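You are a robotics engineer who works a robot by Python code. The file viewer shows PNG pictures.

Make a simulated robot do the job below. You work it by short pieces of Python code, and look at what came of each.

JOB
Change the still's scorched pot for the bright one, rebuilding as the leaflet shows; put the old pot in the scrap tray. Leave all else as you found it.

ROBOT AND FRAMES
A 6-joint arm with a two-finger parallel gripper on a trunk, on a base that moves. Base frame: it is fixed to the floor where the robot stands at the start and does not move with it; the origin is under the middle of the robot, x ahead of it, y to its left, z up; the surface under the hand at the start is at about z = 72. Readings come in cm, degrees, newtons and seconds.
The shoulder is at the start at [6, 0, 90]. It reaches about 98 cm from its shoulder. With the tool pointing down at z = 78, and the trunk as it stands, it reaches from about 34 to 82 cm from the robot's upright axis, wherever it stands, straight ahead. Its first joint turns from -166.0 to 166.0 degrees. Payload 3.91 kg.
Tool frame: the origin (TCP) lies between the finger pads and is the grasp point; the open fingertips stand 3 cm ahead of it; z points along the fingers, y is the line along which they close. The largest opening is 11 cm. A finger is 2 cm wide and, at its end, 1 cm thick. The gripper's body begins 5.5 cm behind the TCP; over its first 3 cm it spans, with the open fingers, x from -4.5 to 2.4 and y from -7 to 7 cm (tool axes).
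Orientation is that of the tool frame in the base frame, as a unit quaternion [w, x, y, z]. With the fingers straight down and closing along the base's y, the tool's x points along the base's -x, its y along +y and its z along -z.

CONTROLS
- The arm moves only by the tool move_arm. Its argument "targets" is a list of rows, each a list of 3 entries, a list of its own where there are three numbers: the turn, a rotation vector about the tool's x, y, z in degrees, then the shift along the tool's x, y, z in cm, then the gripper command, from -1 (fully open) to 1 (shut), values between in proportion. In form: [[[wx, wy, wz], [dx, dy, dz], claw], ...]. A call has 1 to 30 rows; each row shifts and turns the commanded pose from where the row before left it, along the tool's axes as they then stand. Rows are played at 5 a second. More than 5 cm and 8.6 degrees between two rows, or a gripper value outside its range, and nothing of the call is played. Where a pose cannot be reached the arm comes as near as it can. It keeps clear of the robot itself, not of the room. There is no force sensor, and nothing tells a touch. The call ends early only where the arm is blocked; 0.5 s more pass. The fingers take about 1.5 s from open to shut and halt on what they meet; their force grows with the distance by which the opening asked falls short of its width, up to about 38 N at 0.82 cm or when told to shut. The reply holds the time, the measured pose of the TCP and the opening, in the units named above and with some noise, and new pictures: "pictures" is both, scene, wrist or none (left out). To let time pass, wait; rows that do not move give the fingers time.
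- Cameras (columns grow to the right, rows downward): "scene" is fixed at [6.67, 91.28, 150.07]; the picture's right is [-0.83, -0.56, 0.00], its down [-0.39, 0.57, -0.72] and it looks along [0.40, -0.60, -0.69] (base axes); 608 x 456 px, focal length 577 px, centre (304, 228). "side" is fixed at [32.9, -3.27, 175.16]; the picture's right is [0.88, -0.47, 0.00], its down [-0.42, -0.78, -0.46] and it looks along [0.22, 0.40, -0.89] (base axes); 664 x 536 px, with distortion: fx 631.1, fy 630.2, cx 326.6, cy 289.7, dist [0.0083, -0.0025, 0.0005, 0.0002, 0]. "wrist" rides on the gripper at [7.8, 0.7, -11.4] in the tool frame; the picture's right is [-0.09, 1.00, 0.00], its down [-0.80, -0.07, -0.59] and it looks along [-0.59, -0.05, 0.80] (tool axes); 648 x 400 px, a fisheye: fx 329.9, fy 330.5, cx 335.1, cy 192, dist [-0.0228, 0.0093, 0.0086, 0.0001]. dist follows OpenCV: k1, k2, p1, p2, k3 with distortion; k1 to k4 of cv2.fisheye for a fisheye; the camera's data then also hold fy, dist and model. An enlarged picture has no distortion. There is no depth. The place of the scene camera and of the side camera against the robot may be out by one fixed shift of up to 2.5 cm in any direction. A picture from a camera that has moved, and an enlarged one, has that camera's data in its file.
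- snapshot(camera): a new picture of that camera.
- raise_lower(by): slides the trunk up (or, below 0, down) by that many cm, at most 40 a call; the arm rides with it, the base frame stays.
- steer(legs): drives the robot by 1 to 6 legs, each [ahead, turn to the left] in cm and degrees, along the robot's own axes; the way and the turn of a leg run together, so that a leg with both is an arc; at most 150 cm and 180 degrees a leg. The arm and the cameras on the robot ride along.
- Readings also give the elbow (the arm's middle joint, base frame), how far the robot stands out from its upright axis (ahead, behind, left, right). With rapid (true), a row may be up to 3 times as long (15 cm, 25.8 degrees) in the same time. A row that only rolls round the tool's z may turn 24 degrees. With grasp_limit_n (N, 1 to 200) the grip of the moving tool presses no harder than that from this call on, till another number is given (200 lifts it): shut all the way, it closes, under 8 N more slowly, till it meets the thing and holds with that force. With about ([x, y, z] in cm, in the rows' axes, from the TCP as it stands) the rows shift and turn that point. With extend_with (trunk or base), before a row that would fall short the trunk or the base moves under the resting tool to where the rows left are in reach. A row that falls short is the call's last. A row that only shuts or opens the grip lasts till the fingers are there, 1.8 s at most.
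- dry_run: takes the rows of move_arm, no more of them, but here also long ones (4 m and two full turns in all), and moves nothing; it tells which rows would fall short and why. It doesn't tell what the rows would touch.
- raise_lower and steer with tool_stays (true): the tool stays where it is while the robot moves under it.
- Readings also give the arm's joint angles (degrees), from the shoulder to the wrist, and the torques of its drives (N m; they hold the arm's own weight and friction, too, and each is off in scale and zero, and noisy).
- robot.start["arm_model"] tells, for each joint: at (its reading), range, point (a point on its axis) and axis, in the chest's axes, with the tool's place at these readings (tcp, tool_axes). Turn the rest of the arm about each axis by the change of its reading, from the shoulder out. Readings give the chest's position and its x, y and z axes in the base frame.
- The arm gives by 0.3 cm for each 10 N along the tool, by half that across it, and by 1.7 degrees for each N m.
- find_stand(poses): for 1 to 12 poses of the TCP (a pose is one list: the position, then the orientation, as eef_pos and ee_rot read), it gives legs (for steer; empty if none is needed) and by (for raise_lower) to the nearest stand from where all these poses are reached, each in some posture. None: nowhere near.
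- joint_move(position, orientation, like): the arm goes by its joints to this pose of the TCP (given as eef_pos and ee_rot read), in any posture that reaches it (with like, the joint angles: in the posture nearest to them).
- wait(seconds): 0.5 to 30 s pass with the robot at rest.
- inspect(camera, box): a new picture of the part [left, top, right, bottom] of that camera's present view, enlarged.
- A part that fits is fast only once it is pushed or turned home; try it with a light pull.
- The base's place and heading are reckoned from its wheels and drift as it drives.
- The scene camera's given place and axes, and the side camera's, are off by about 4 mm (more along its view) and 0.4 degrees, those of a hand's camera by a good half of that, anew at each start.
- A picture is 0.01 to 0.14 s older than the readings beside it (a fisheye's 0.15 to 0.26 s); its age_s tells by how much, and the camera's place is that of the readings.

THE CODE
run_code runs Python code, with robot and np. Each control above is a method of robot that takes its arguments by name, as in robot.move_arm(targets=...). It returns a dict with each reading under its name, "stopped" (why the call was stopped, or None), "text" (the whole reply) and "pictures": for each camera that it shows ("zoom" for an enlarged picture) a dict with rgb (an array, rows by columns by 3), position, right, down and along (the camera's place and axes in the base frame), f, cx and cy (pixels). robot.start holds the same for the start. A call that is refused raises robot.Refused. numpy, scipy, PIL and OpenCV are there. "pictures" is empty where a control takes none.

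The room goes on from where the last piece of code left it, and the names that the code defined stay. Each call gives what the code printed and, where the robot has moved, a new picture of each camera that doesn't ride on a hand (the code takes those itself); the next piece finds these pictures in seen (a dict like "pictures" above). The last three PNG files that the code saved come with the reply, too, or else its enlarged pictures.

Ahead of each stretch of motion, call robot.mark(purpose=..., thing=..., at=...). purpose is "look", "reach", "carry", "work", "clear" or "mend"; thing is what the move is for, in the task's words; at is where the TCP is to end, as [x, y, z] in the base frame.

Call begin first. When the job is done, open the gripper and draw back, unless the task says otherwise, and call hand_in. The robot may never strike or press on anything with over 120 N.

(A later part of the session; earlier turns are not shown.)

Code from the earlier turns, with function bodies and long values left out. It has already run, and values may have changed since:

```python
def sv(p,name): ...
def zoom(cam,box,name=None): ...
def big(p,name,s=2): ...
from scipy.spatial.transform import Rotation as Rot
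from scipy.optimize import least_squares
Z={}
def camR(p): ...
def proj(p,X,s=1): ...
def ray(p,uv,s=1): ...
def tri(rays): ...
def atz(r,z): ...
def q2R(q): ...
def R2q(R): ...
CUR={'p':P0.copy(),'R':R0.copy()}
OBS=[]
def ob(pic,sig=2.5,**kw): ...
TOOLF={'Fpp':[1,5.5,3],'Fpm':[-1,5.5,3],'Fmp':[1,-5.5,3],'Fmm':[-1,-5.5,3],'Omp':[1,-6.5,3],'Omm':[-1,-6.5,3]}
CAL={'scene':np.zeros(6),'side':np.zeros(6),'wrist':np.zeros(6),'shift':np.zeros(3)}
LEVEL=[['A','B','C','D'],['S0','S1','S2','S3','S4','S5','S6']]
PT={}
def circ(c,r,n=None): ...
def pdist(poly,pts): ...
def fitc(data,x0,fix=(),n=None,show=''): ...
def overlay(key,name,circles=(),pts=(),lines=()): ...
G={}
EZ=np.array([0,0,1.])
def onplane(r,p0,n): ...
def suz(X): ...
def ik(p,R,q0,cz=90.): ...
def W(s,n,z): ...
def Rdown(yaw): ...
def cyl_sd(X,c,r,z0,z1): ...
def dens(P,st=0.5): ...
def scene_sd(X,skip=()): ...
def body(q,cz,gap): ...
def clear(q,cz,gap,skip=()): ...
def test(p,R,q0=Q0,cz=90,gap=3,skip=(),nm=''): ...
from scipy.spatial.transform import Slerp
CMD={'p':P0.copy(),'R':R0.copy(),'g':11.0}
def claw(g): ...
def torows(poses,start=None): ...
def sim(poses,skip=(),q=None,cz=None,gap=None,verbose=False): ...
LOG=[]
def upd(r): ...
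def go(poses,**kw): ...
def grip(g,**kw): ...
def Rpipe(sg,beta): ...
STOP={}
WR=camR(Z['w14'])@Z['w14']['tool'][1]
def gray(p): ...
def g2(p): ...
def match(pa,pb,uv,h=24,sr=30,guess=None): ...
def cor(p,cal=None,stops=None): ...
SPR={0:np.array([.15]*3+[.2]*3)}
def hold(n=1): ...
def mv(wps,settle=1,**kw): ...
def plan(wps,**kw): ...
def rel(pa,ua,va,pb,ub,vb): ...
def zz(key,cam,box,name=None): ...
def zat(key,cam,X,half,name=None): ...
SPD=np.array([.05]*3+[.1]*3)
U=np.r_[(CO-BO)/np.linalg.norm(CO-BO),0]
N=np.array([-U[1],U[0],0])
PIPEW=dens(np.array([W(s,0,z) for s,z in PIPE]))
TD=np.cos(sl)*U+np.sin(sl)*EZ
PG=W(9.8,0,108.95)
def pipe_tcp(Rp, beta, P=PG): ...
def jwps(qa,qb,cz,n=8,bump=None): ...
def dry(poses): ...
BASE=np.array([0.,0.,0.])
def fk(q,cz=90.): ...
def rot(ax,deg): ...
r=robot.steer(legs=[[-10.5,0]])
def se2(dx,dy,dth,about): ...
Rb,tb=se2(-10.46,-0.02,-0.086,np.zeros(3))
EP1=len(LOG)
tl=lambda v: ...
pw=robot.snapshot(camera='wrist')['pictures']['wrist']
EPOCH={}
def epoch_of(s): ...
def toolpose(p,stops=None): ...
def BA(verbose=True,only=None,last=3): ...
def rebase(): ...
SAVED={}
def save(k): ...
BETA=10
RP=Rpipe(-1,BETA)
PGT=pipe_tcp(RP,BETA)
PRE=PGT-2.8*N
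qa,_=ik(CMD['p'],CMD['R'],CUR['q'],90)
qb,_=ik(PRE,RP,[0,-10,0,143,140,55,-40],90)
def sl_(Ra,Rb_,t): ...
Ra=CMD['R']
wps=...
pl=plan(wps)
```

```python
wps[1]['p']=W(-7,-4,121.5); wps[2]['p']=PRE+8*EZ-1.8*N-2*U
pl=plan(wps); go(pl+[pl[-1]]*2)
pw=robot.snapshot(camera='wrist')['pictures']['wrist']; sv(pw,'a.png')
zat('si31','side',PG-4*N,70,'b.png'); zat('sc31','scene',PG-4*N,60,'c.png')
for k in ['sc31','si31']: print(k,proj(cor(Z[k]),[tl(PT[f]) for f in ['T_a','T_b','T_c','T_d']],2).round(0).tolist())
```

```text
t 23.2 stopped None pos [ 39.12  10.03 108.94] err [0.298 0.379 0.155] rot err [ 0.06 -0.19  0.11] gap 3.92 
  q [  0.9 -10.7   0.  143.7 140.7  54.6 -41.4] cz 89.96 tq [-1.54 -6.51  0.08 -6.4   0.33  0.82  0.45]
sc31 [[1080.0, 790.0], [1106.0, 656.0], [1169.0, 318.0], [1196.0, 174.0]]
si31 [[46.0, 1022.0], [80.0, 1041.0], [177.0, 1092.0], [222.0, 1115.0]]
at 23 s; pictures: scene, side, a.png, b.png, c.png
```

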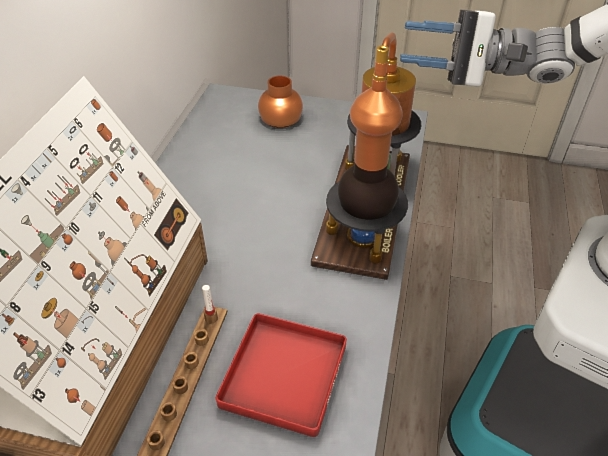

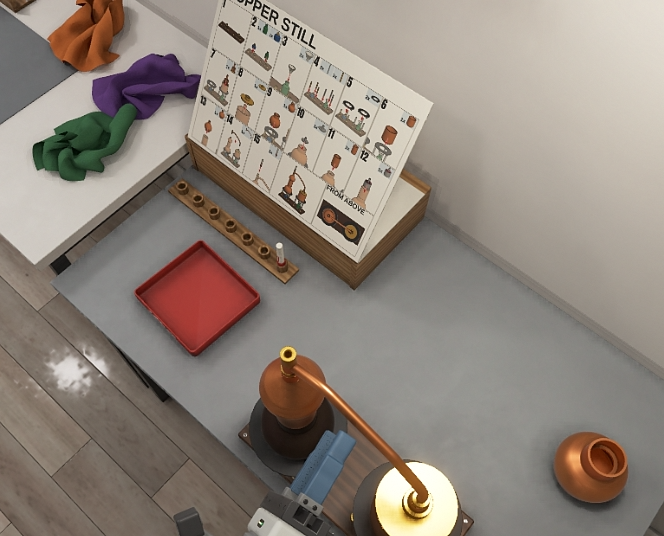

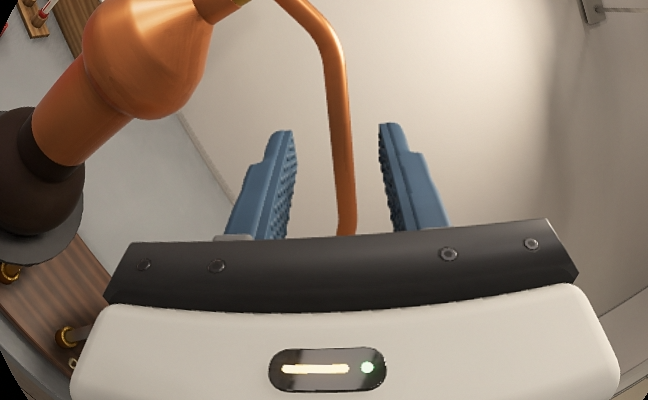

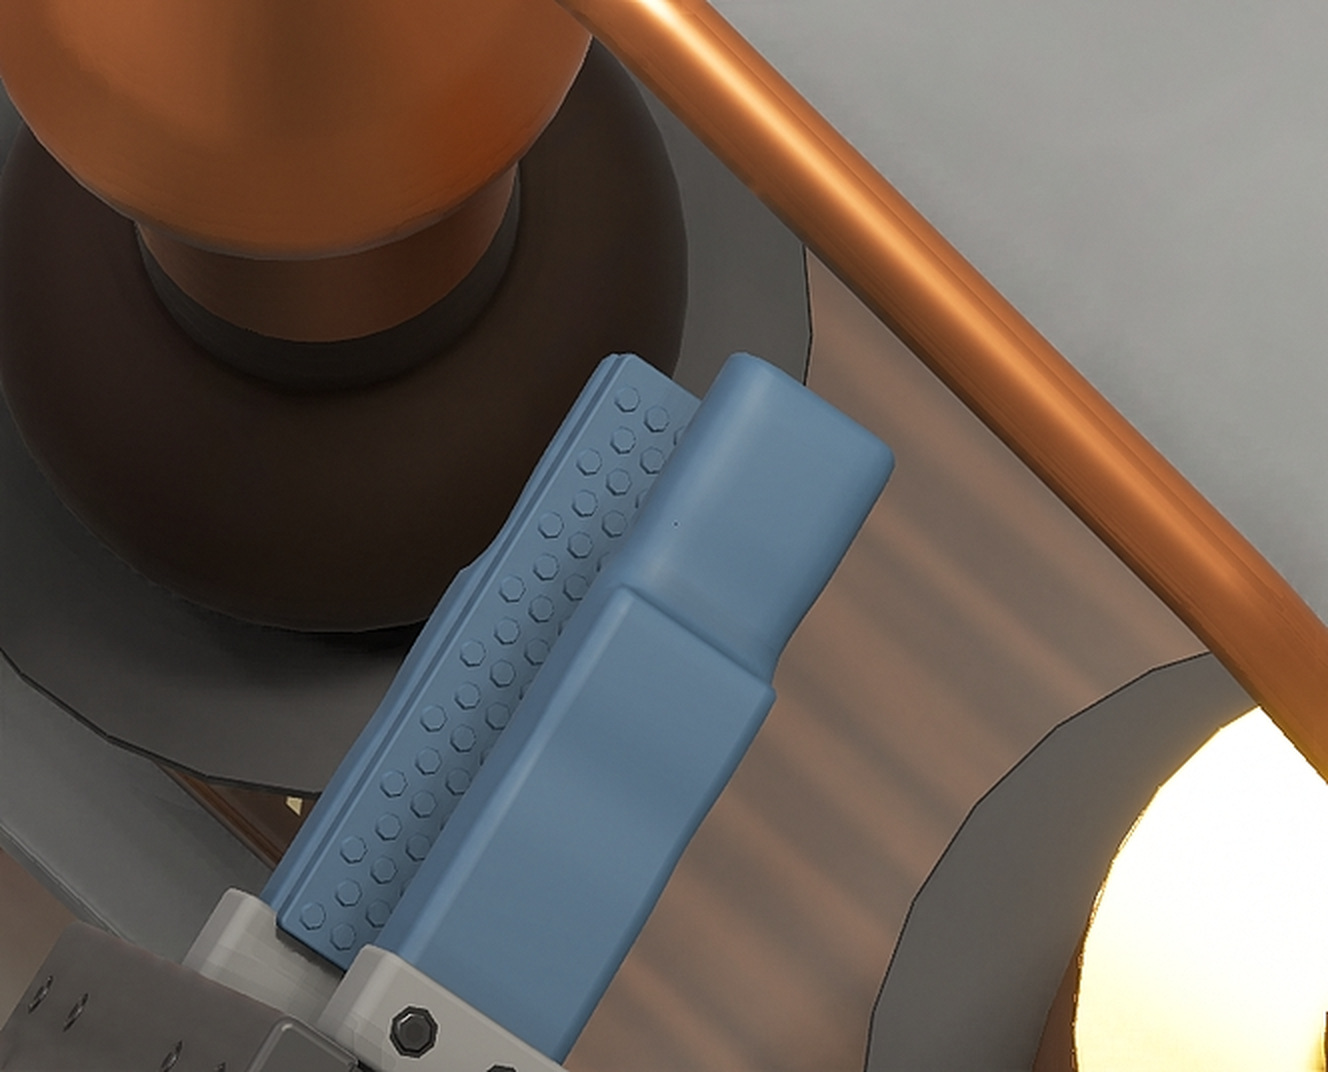

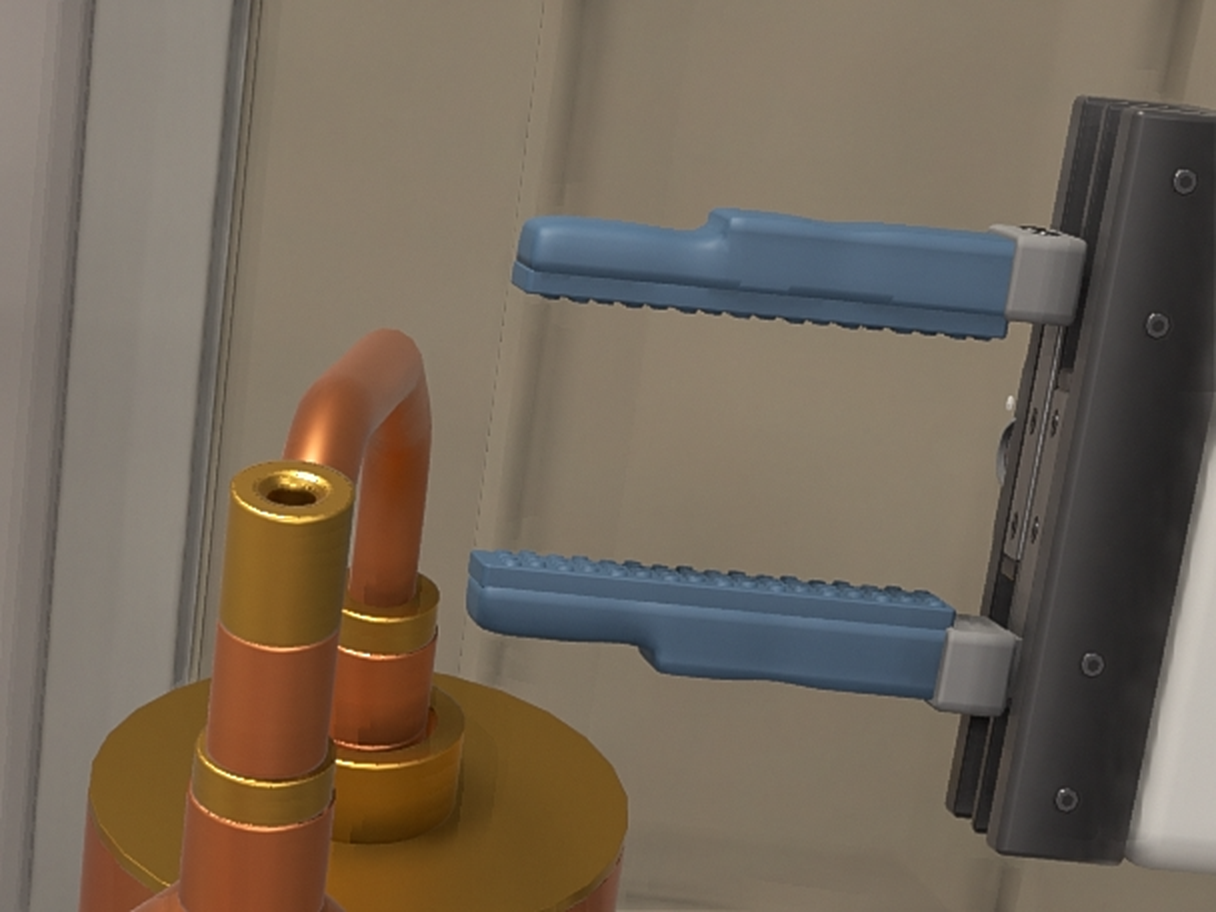

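```python
TOOLF['F39mp']=[1,-2.01,3]
ob('sc31',T_a=(1066,799),T_b=(1092,663),T_c=(1157,324),T_d=(1184,180),BH=(292,490))
ob('si31',4,F39mp=(622,349))
BA(only=['BH','BX','RK1','A','B','S0']); rebase(); print(BASE)
zz('w31','wrist',[200,0,450,240],'a.png')
overlay('w31','a.png',lines=[PIPEW],circles=[G['neck_top'],G['brass_top']])
```

```text
cost 42.6 {'scene': array([-0.127,  0.308,  0.477,  0.312, -0.056,  0.258]), 'side': array([-0.043,  0.168, -0.37 ,  0.328, -0.209, -0.015]), 'wrist': array([-0.346, -0.075,  0.512, -0.072,  0.189,  0.223]), 'shift': array([-0.81 ,  0.585,  1.38 ])}
 stop 8 [-0.004 -0.012 -0.053 -0.393 -0.412  0.065]
 stop 10 [-0.002 -0.077 -0.012  0.043  0.    -0.005]
 stop 11 [ 0.003  0.08   0.001  0.014 -0.018  0.003]
 stop ('E', 10) [ 0.035  0.097 -0.     0.    -0.     0.067]
A [32.609 26.136 73.691] [0.064 0.064 0.08 ]
B [44.472 30.639 73.692] [0.055 0.046 0.078]
BH [ 40.211  21.091 112.268] [0.043 0.046 0.049]
BX [61.813 41.595 71.719] [0.063 0.048 0.085]
RK1 [51.052 48.746 72.472] [0.046 0.04  0.08 ]
S0 [51.965 51.743 74.579] [0.047 0.04  0.075]
[-10.621   0.136   0.157]
at 23 s; pictures: a.png
```

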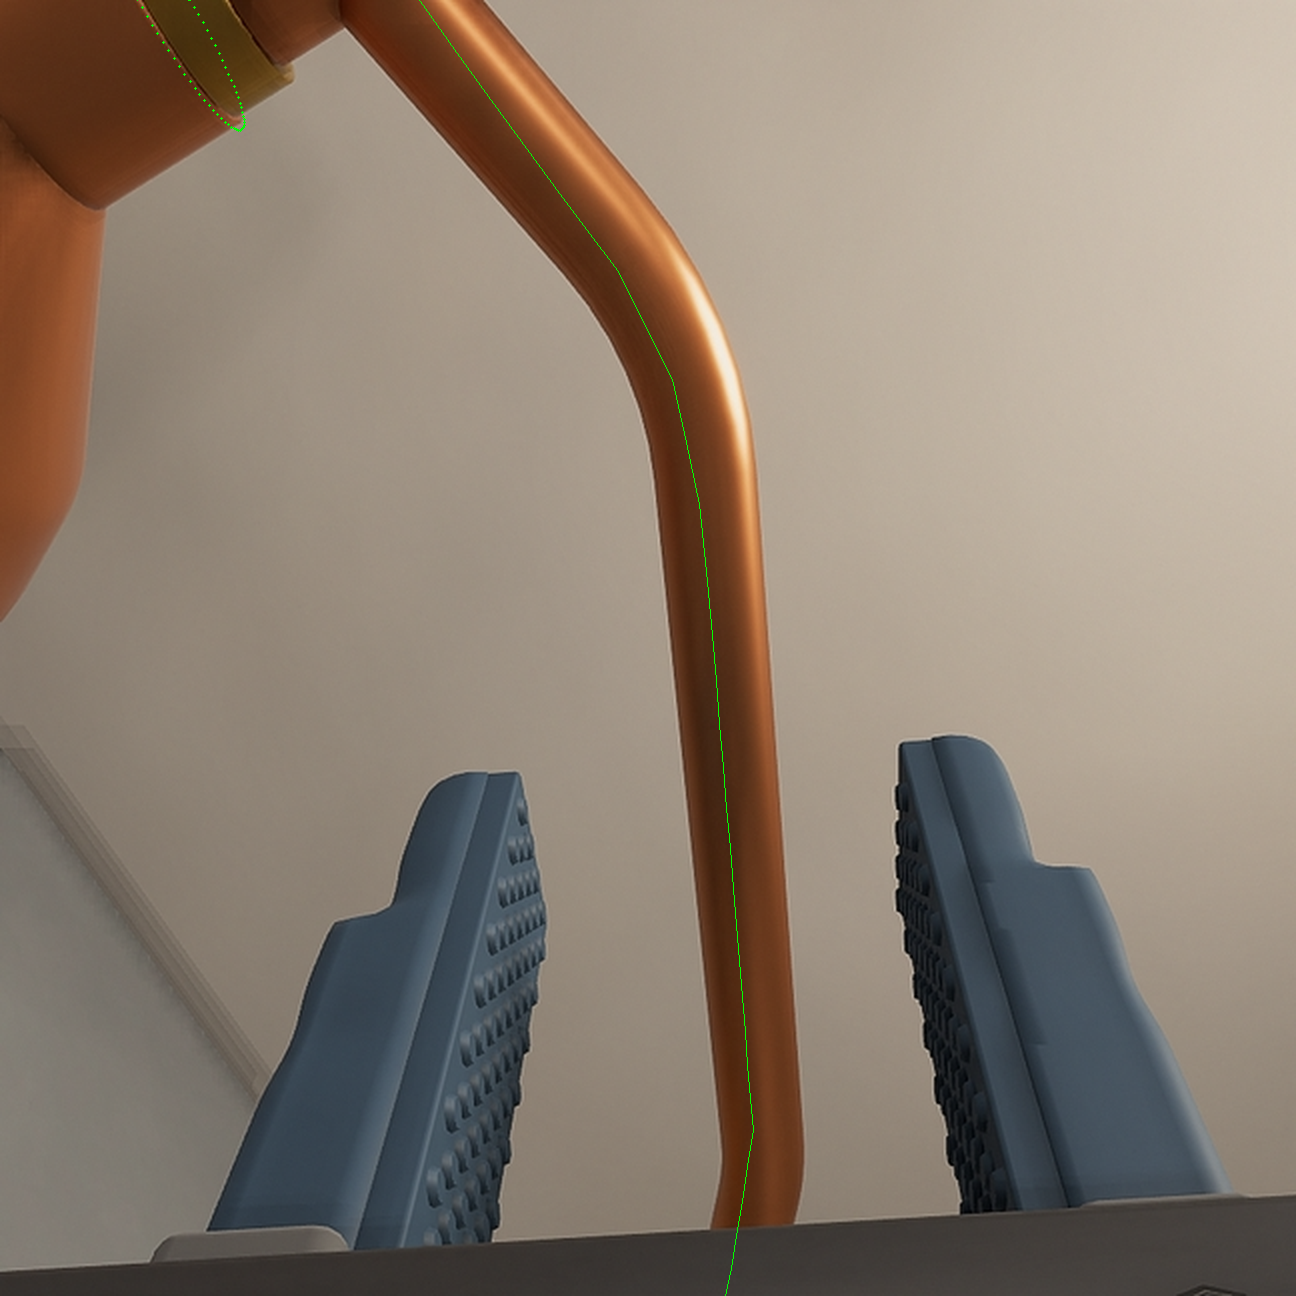

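```python
from scipy.ndimage import map_coordinates,gaussian_filter
_IM={}
def imf(key):
    p=Z[key]
    if _IM.get(key,(None,))[0] is not p: _IM[key]=(p,gaussian_filter(np.asarray(p['rgb']).astype(float),(0.6,0.6,0)))
    return _IM[key][1]
def edge(key,uv,nrm,sr=10,along=4):
    im=imf(key); n=np.array(nrm,float);n/=np.linalg.norm(n); t=np.array([-n[1],n[0]]); s=np.arange(-sr,sr+.01,.5)
    prof=0
    for a in (-along,0,along):
        P=(np.array(uv,float)+a*t+s[:,None]*n)/2-.5
        prof=prof+np.stack([map_coordinates(im[...,c],[P[:,1],P[:,0]],order=1,mode='nearest') for c in range(3)],1)/3
    g=np.linalg.norm(prof[4:]-prof[:-4],axis=1); i=np.argmax(g); m=(np.abs(np.arange(len(g))-i)<=4)&(g>.6*g[i])
    return np.array(uv,float)+n*(s[2:-2][m]*g[m]).sum()/g[m].sum(), g[i]
def tube_obs(key,P,D,ts,r=.6,sr=16):
    c=cor(Z[key]); out=[]
    for t in ts:
        X=P+t*D; v=X-c['position']; w=np.cross(v,D); w/=np.linalg.norm(w)
        for sg in (1,-1):
            a,b=proj(c,[X+sg*r*w,X],2); e,g=edge(key,a,a-b,sr); out.append((key,e,g))
    return out
def fit_tube(obs,P,D,show=True):
    e1=np.cross(D,N);e1/=np.linalg.norm(e1);e2=np.cross(e1,D)
    rs=[ray(cor(Z[k]),e,2) for k,e,g in obs]
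    def mk(x):
        d=D+x[2]*e1+x[3]*e2; return P+x[0]*e1+x[1]*e2,d/np.linalg.norm(d)
    def res(x):
        p,d=mk(x); return np.array([abs((o-p)@np.cross(v,d))/np.linalg.norm(np.cross(v,d))-x[4] for o,v in rs])
    s=least_squares(res,[0,0,0,0,.6],loss='soft_l1',f_scale=.01); print('tube fit',s.x,'res',np.abs(s.fun).max().round(3)); return mk(s.x)
o=tube_obs('w31',PG+[0,0,.1],TD,np.linspace(-3,3.5,8))+tube_obs('si31',PG+[0,0,.1],TD,np.linspace(-3,3,8))
p_,d_=fit_tube(o,PG,TD); print(suz(p_),d_@U,d_@N,d_[2],np.degrees(np.arcsin(d_[2])))
tp,tR=toolpose(Z['w31']); print('in tool',tR.T@(p_-tp),tR.T@d_,' wanted',RP.T@(PG-PRE),RP.T@TD)
```

```text
tube fit [ 0.087 -0.008  0.007 -0.     0.585] res 0.004
[  9.832  -0.008 109.031] 0.9343437438804771 -0.0004316355359015317 -0.3563728131636554 -20.877604405509015
in tool [-0.665  0.163  5.225] [-0.984  0.007 -0.175]  wanted [-0.486 -0.     5.375] [-0.985 -0.    -0.174]
at 23 s; pictures: none, as the robot has not moved
```

```python
PG=p_.copy(); TD=d_.copy(); TD=TD-(TD@N)*N; TD/=np.linalg.norm(TD)
RP=Rpipe(-1,BETA); PGT=pipe_tcp(RP,BETA,PG)+0.03*N
e=STOP[len(LOG)]
mv([dict(p=PGT-e[:3]*.5,R=RP,g=2.4,v=1.2)],settle=2)
zz('w32','wrist',[200,0,450,240],'a.png'); zat('si32','side',PG-1*N,55,'b.png'); zat('sc32','scene',PG-4*N,60,'c.png')
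o=tube_obs('w32',PG,TD,np.linspace(-3,-.5,6))+tube_obs('si31',PG,TD,np.linspace(-3,3,8))
p_,d_=fit_tube(o,PG,TD); tp,tR=toolpose(Z['w32']); print('in tool',tR.T@(p_-tp),tR.T@d_)
print(proj(cor(Z['sc32']),[tl(PT[f]) for f in ['T_a','T_b','T_c','T_d']],2).round(0).tolist())
```

```text
t 24.4 stopped None pos [ 41.61  10.79 108.92] err [0.142 0.204 0.051] rot err [-0.07  0.35  0.14] gap 2.38 
  q [ -0.8  -7.    0.  140.1 142.2  53.5 -42.7] cz 89.96 tq [-1.05 -8.92  0.12 -5.88  0.46  0.9   0.43]
tube fit [ 0.203 -0.049  0.06  -0.015  0.581] res 0.157
in tool [0.045 0.19  2.561] [-0.98   0.06  -0.188]
[[895.0, 764.0], [919.0, 630.0], [979.0, 293.0], [1004.0, 149.0]]
at 24 s; pictures: scene, side, a.png, b.png, c.png
```

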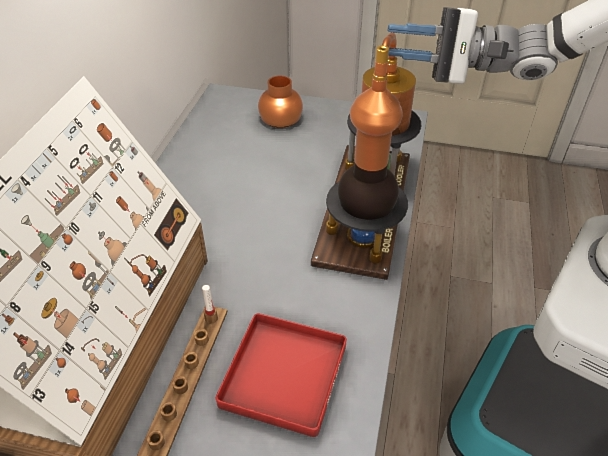

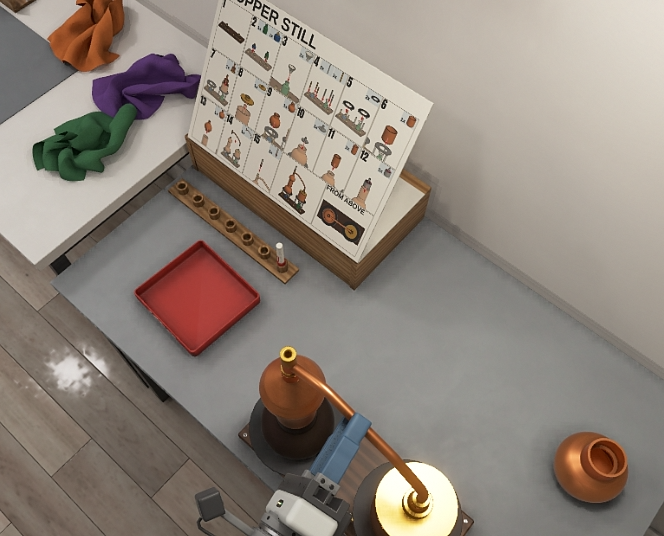

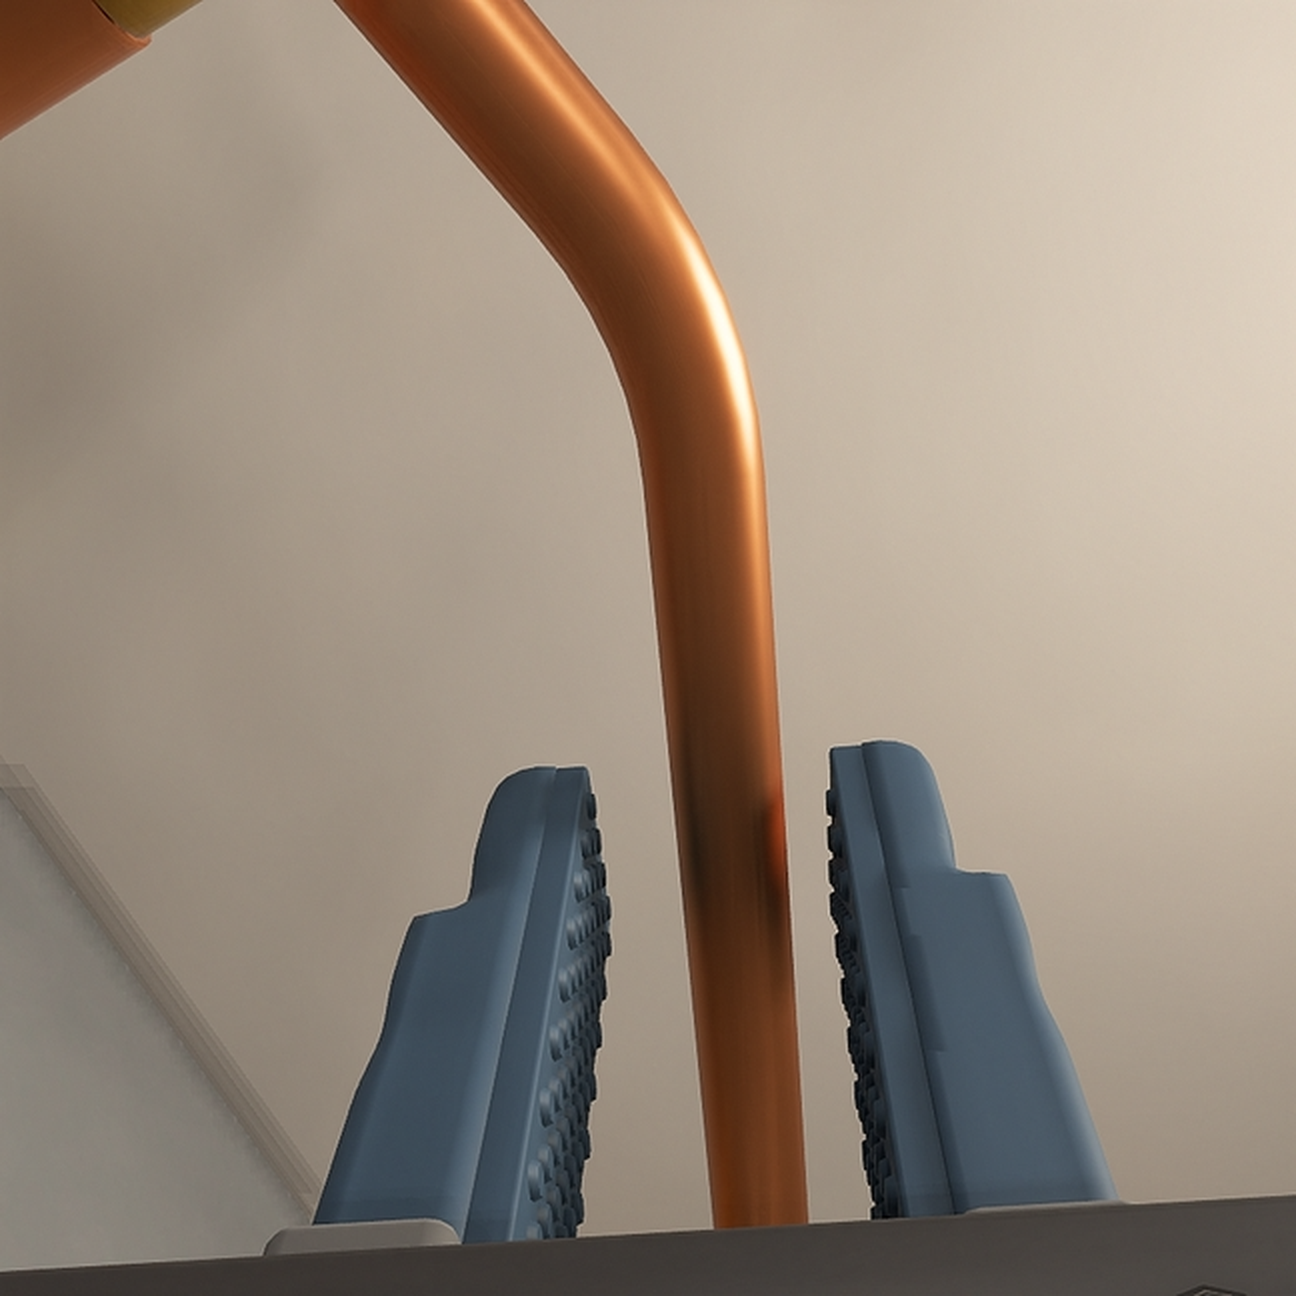

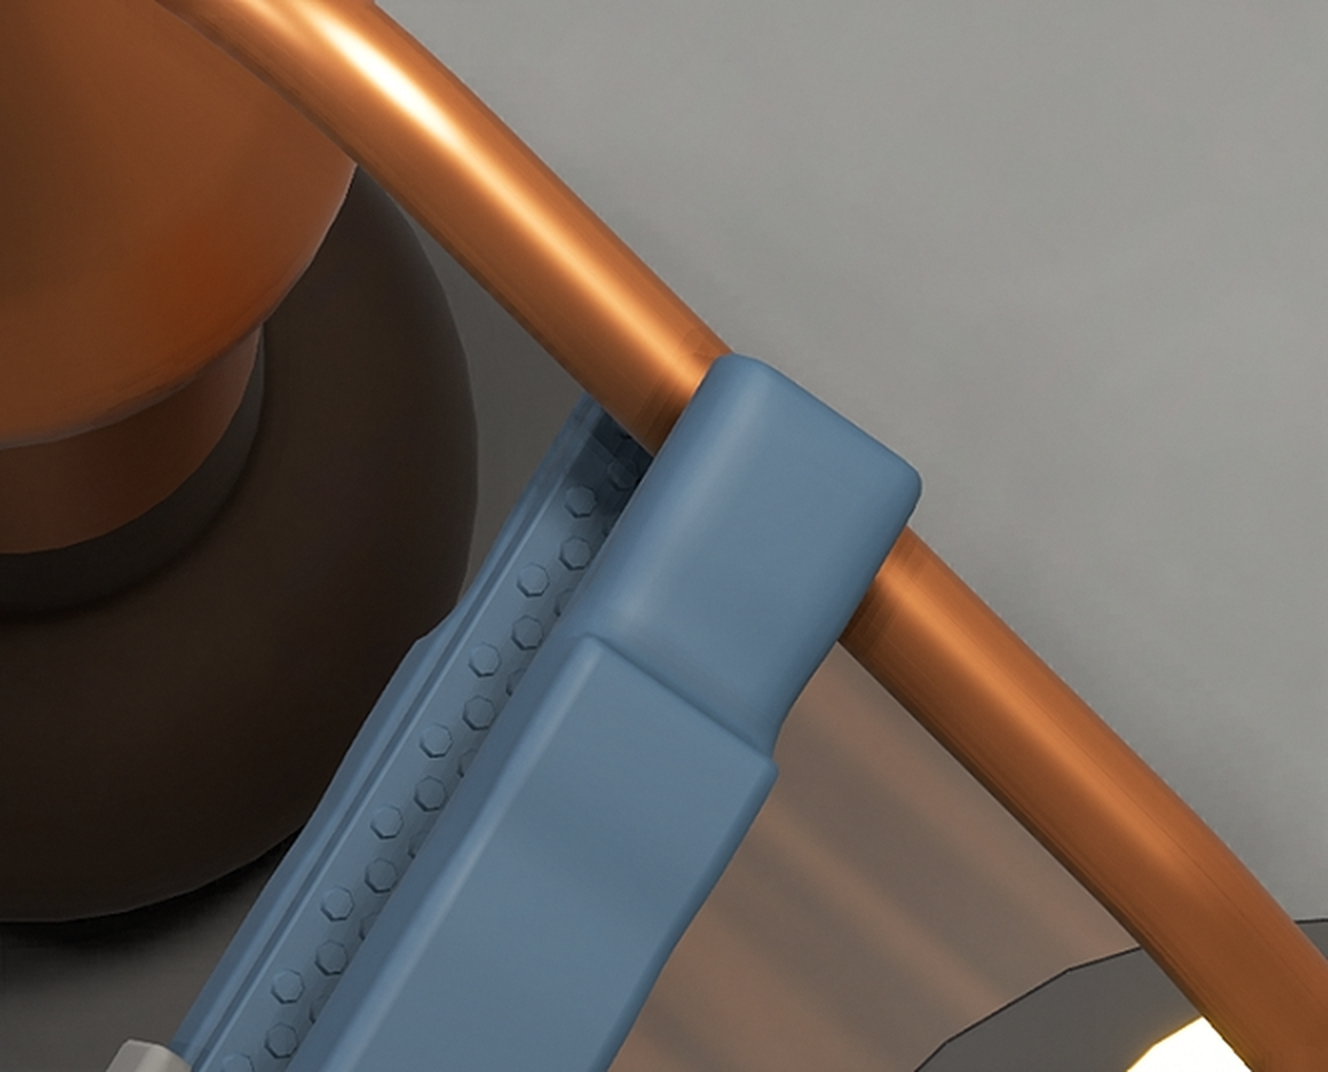

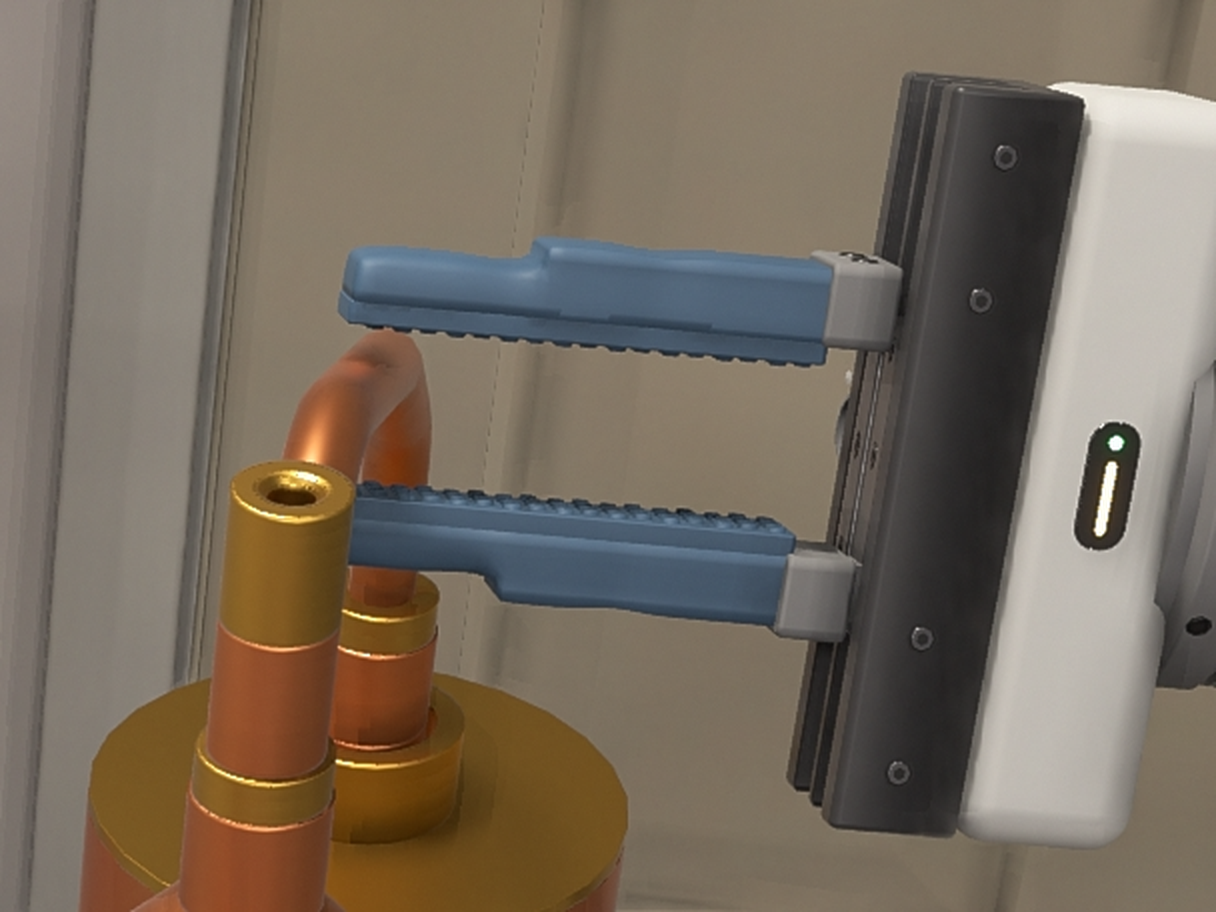

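```python
ob('sc32',T_a=(898,772),T_b=(921,638),T_c=(980,300),T_d=(1005,157))
p=CMD['p']+CMD['R']@np.array([0,0.19,0])+0.03*N
go([(p,CMD['R'],1.9),(p,CMD['R'],0),(p,CMD['R'],0)],grasp_limit_n=28)
save('pipe_on')
zz('w33','wrist',[200,0,450,240],'a.png'); zz('w33b','wrist',[160,0,400,30],'b.png'); zat('sc33','scene',PG-4*N,60,'c.png')
```

```text
t 25.4 stopped None pos [ 41.84  10.7  108.91] err [ 0.32   0.166 -0.136] rot err [-0.05  0.43  0.08] gap 1.1 
  q [ -0.5  -7.1   0.  139.8 141.7  53.2 -42.1] cz 89.97 tq [-0.73 -7.99 -0.58 -6.08  0.62  1.    0.38]
at 25 s; pictures: scene, side, a.png, b.png, c.png
```

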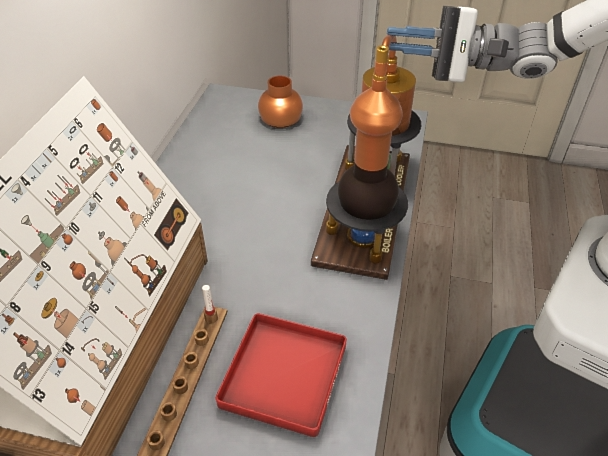

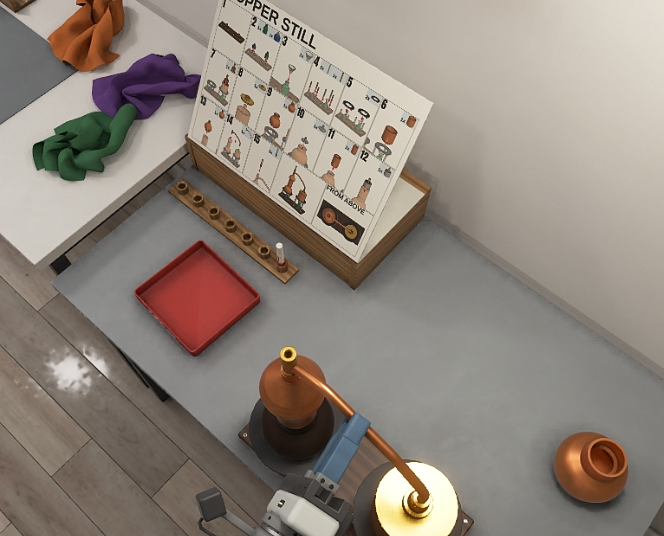

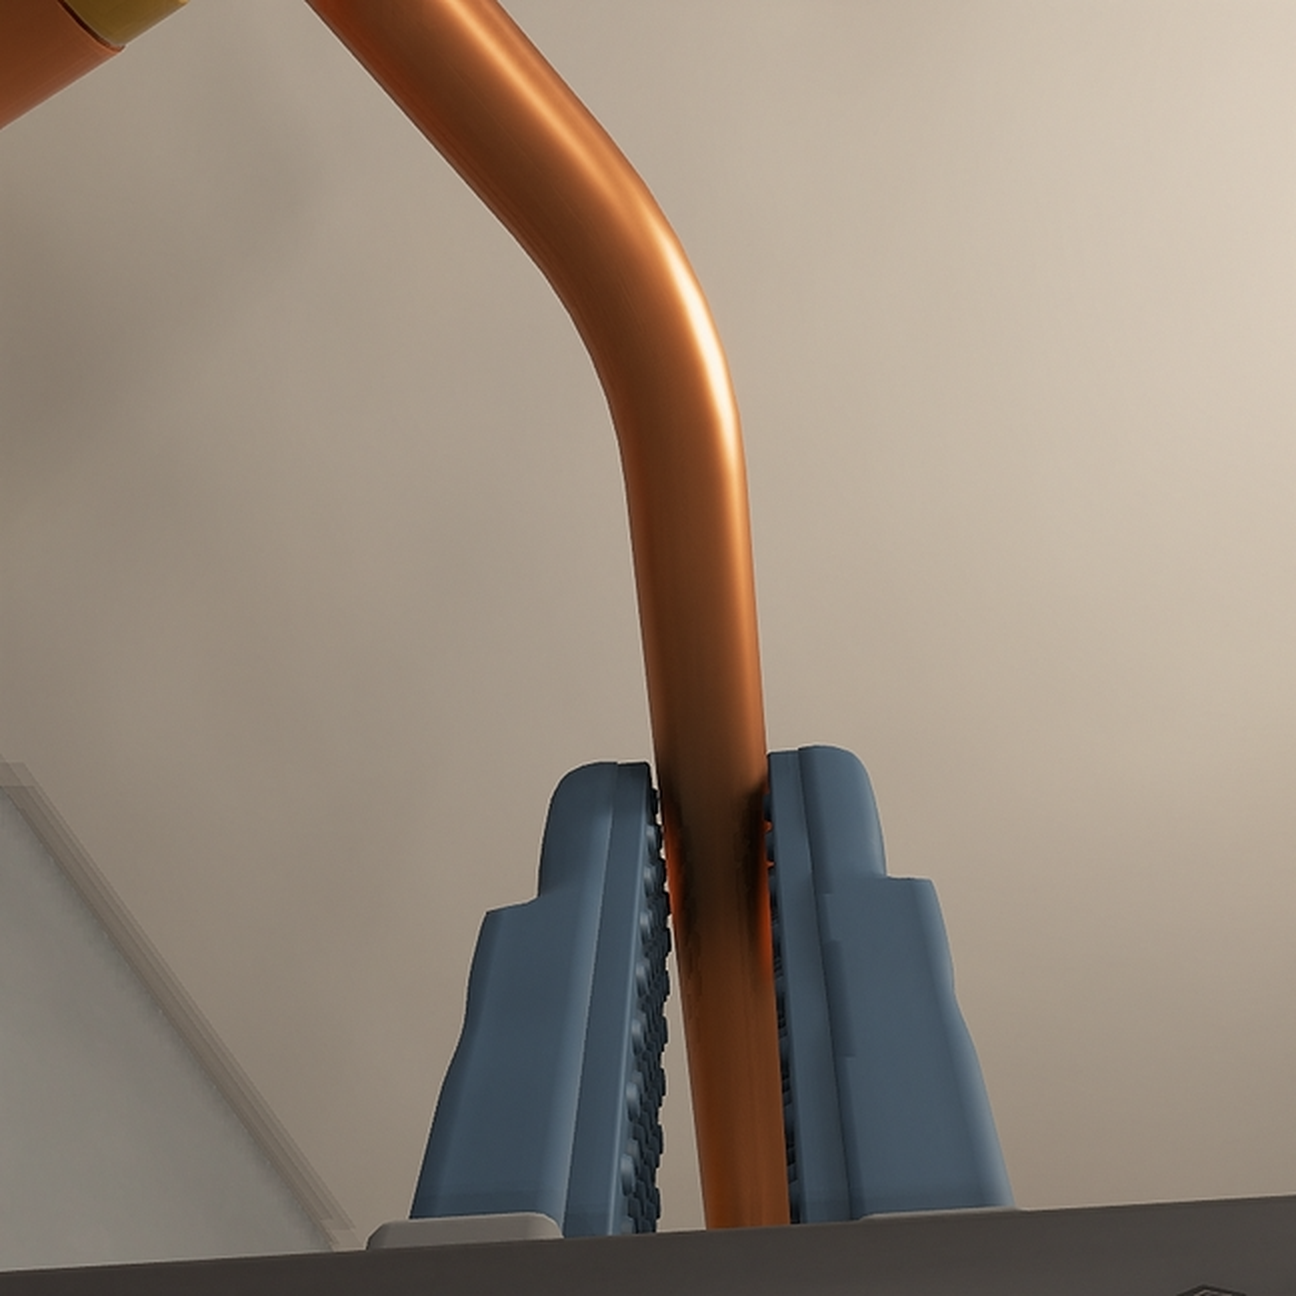

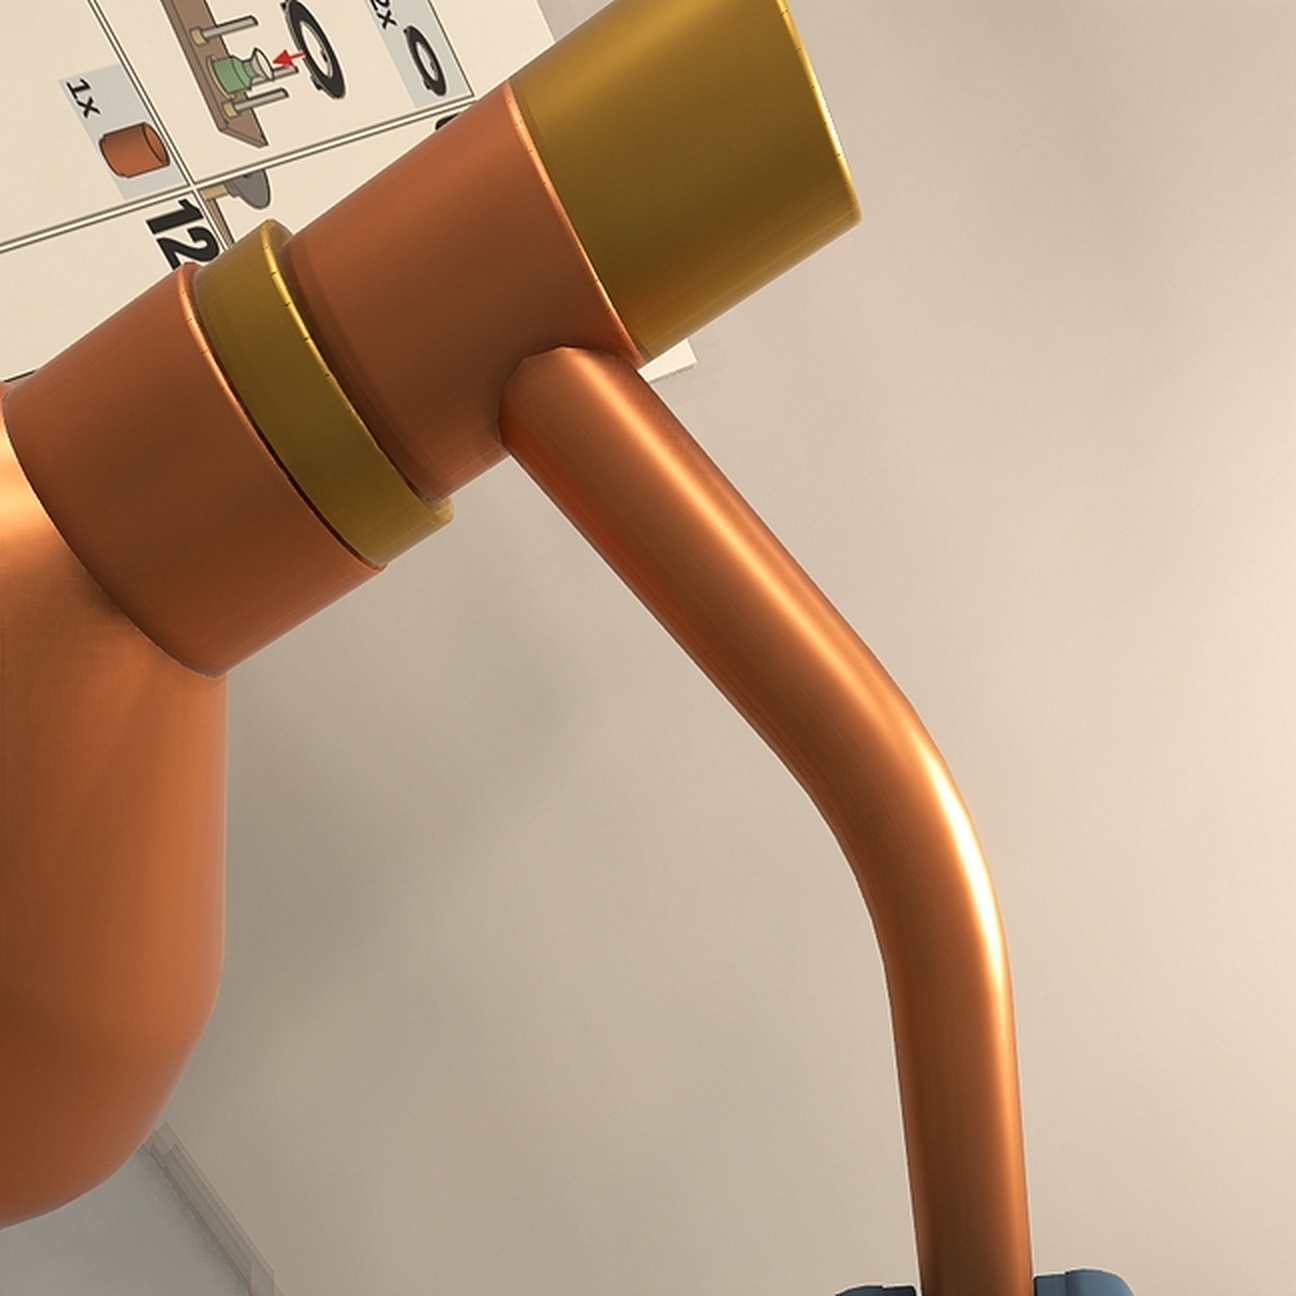

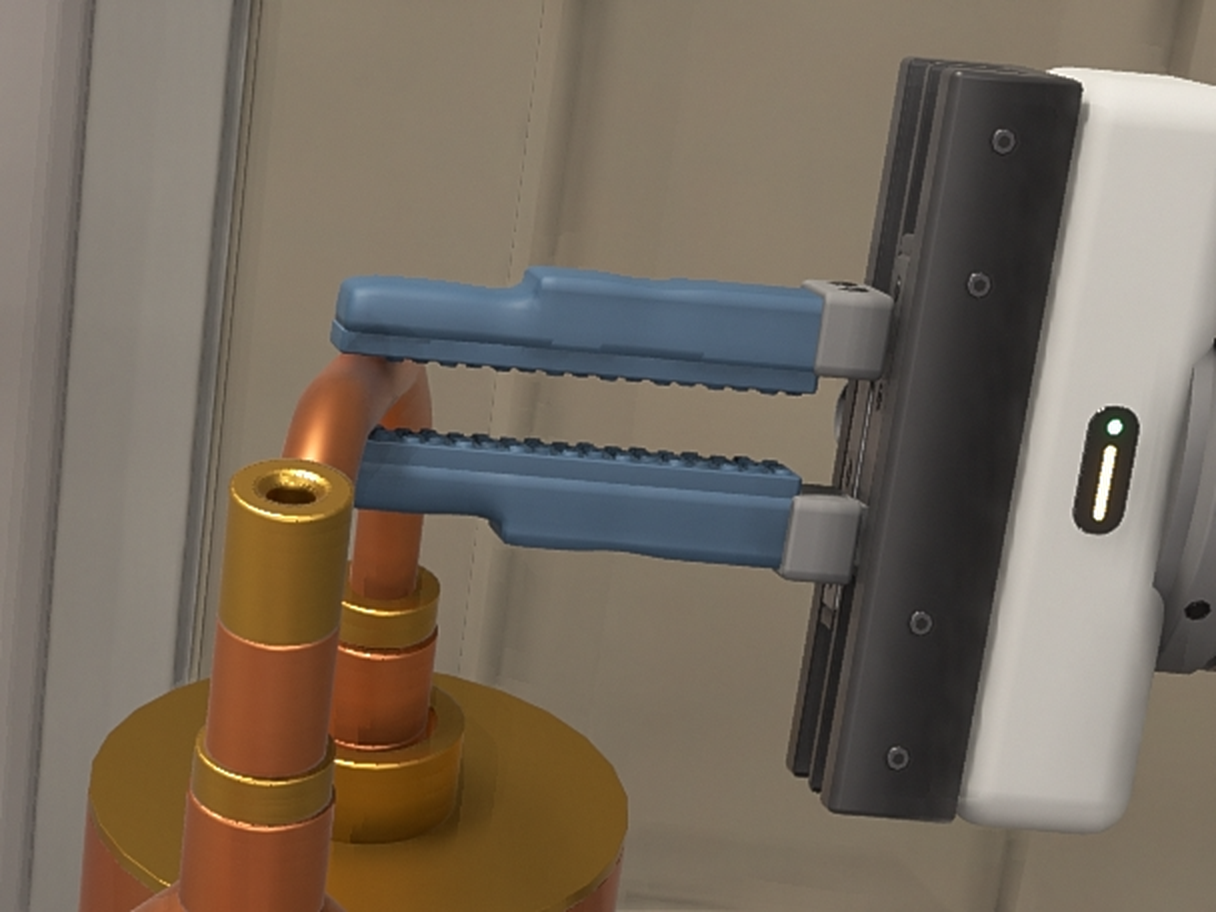

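```python
ob('sc33',T_a=(897,757),T_b=(920,622),T_c=(979,284),T_d=(1003,141))
robot.mark(purpose='carry',thing='pipe',at=[float(a) for a in W(-18.5,8,75.3)])
mv([dict(p=CMD['p']+[0,0,3.0],v=.6)],settle=2)
save('pipe_up')
zz('w34b','wrist',[160,0,400,30],'a.png'); zat('sc34','scene',PG-4*N,60,'b.png'); zz('si34','side',[255,325,465,536],'c.png')
```

```text
t 27.1 stopped None pos [ 41.76  10.59 112.02] err [ 0.24   0.056 -0.026] rot err [-0.07  0.35  0.14] gap 1.1 
  q [ -0.4 -10.    0.  136.7 138.4  48.6 -37.1] cz 89.96 tq [-1.1  -8.06 -0.45 -6.96  0.83  1.08  0.38]
at 27 s; pictures: scene, side, a.png, b.png, c.png
```

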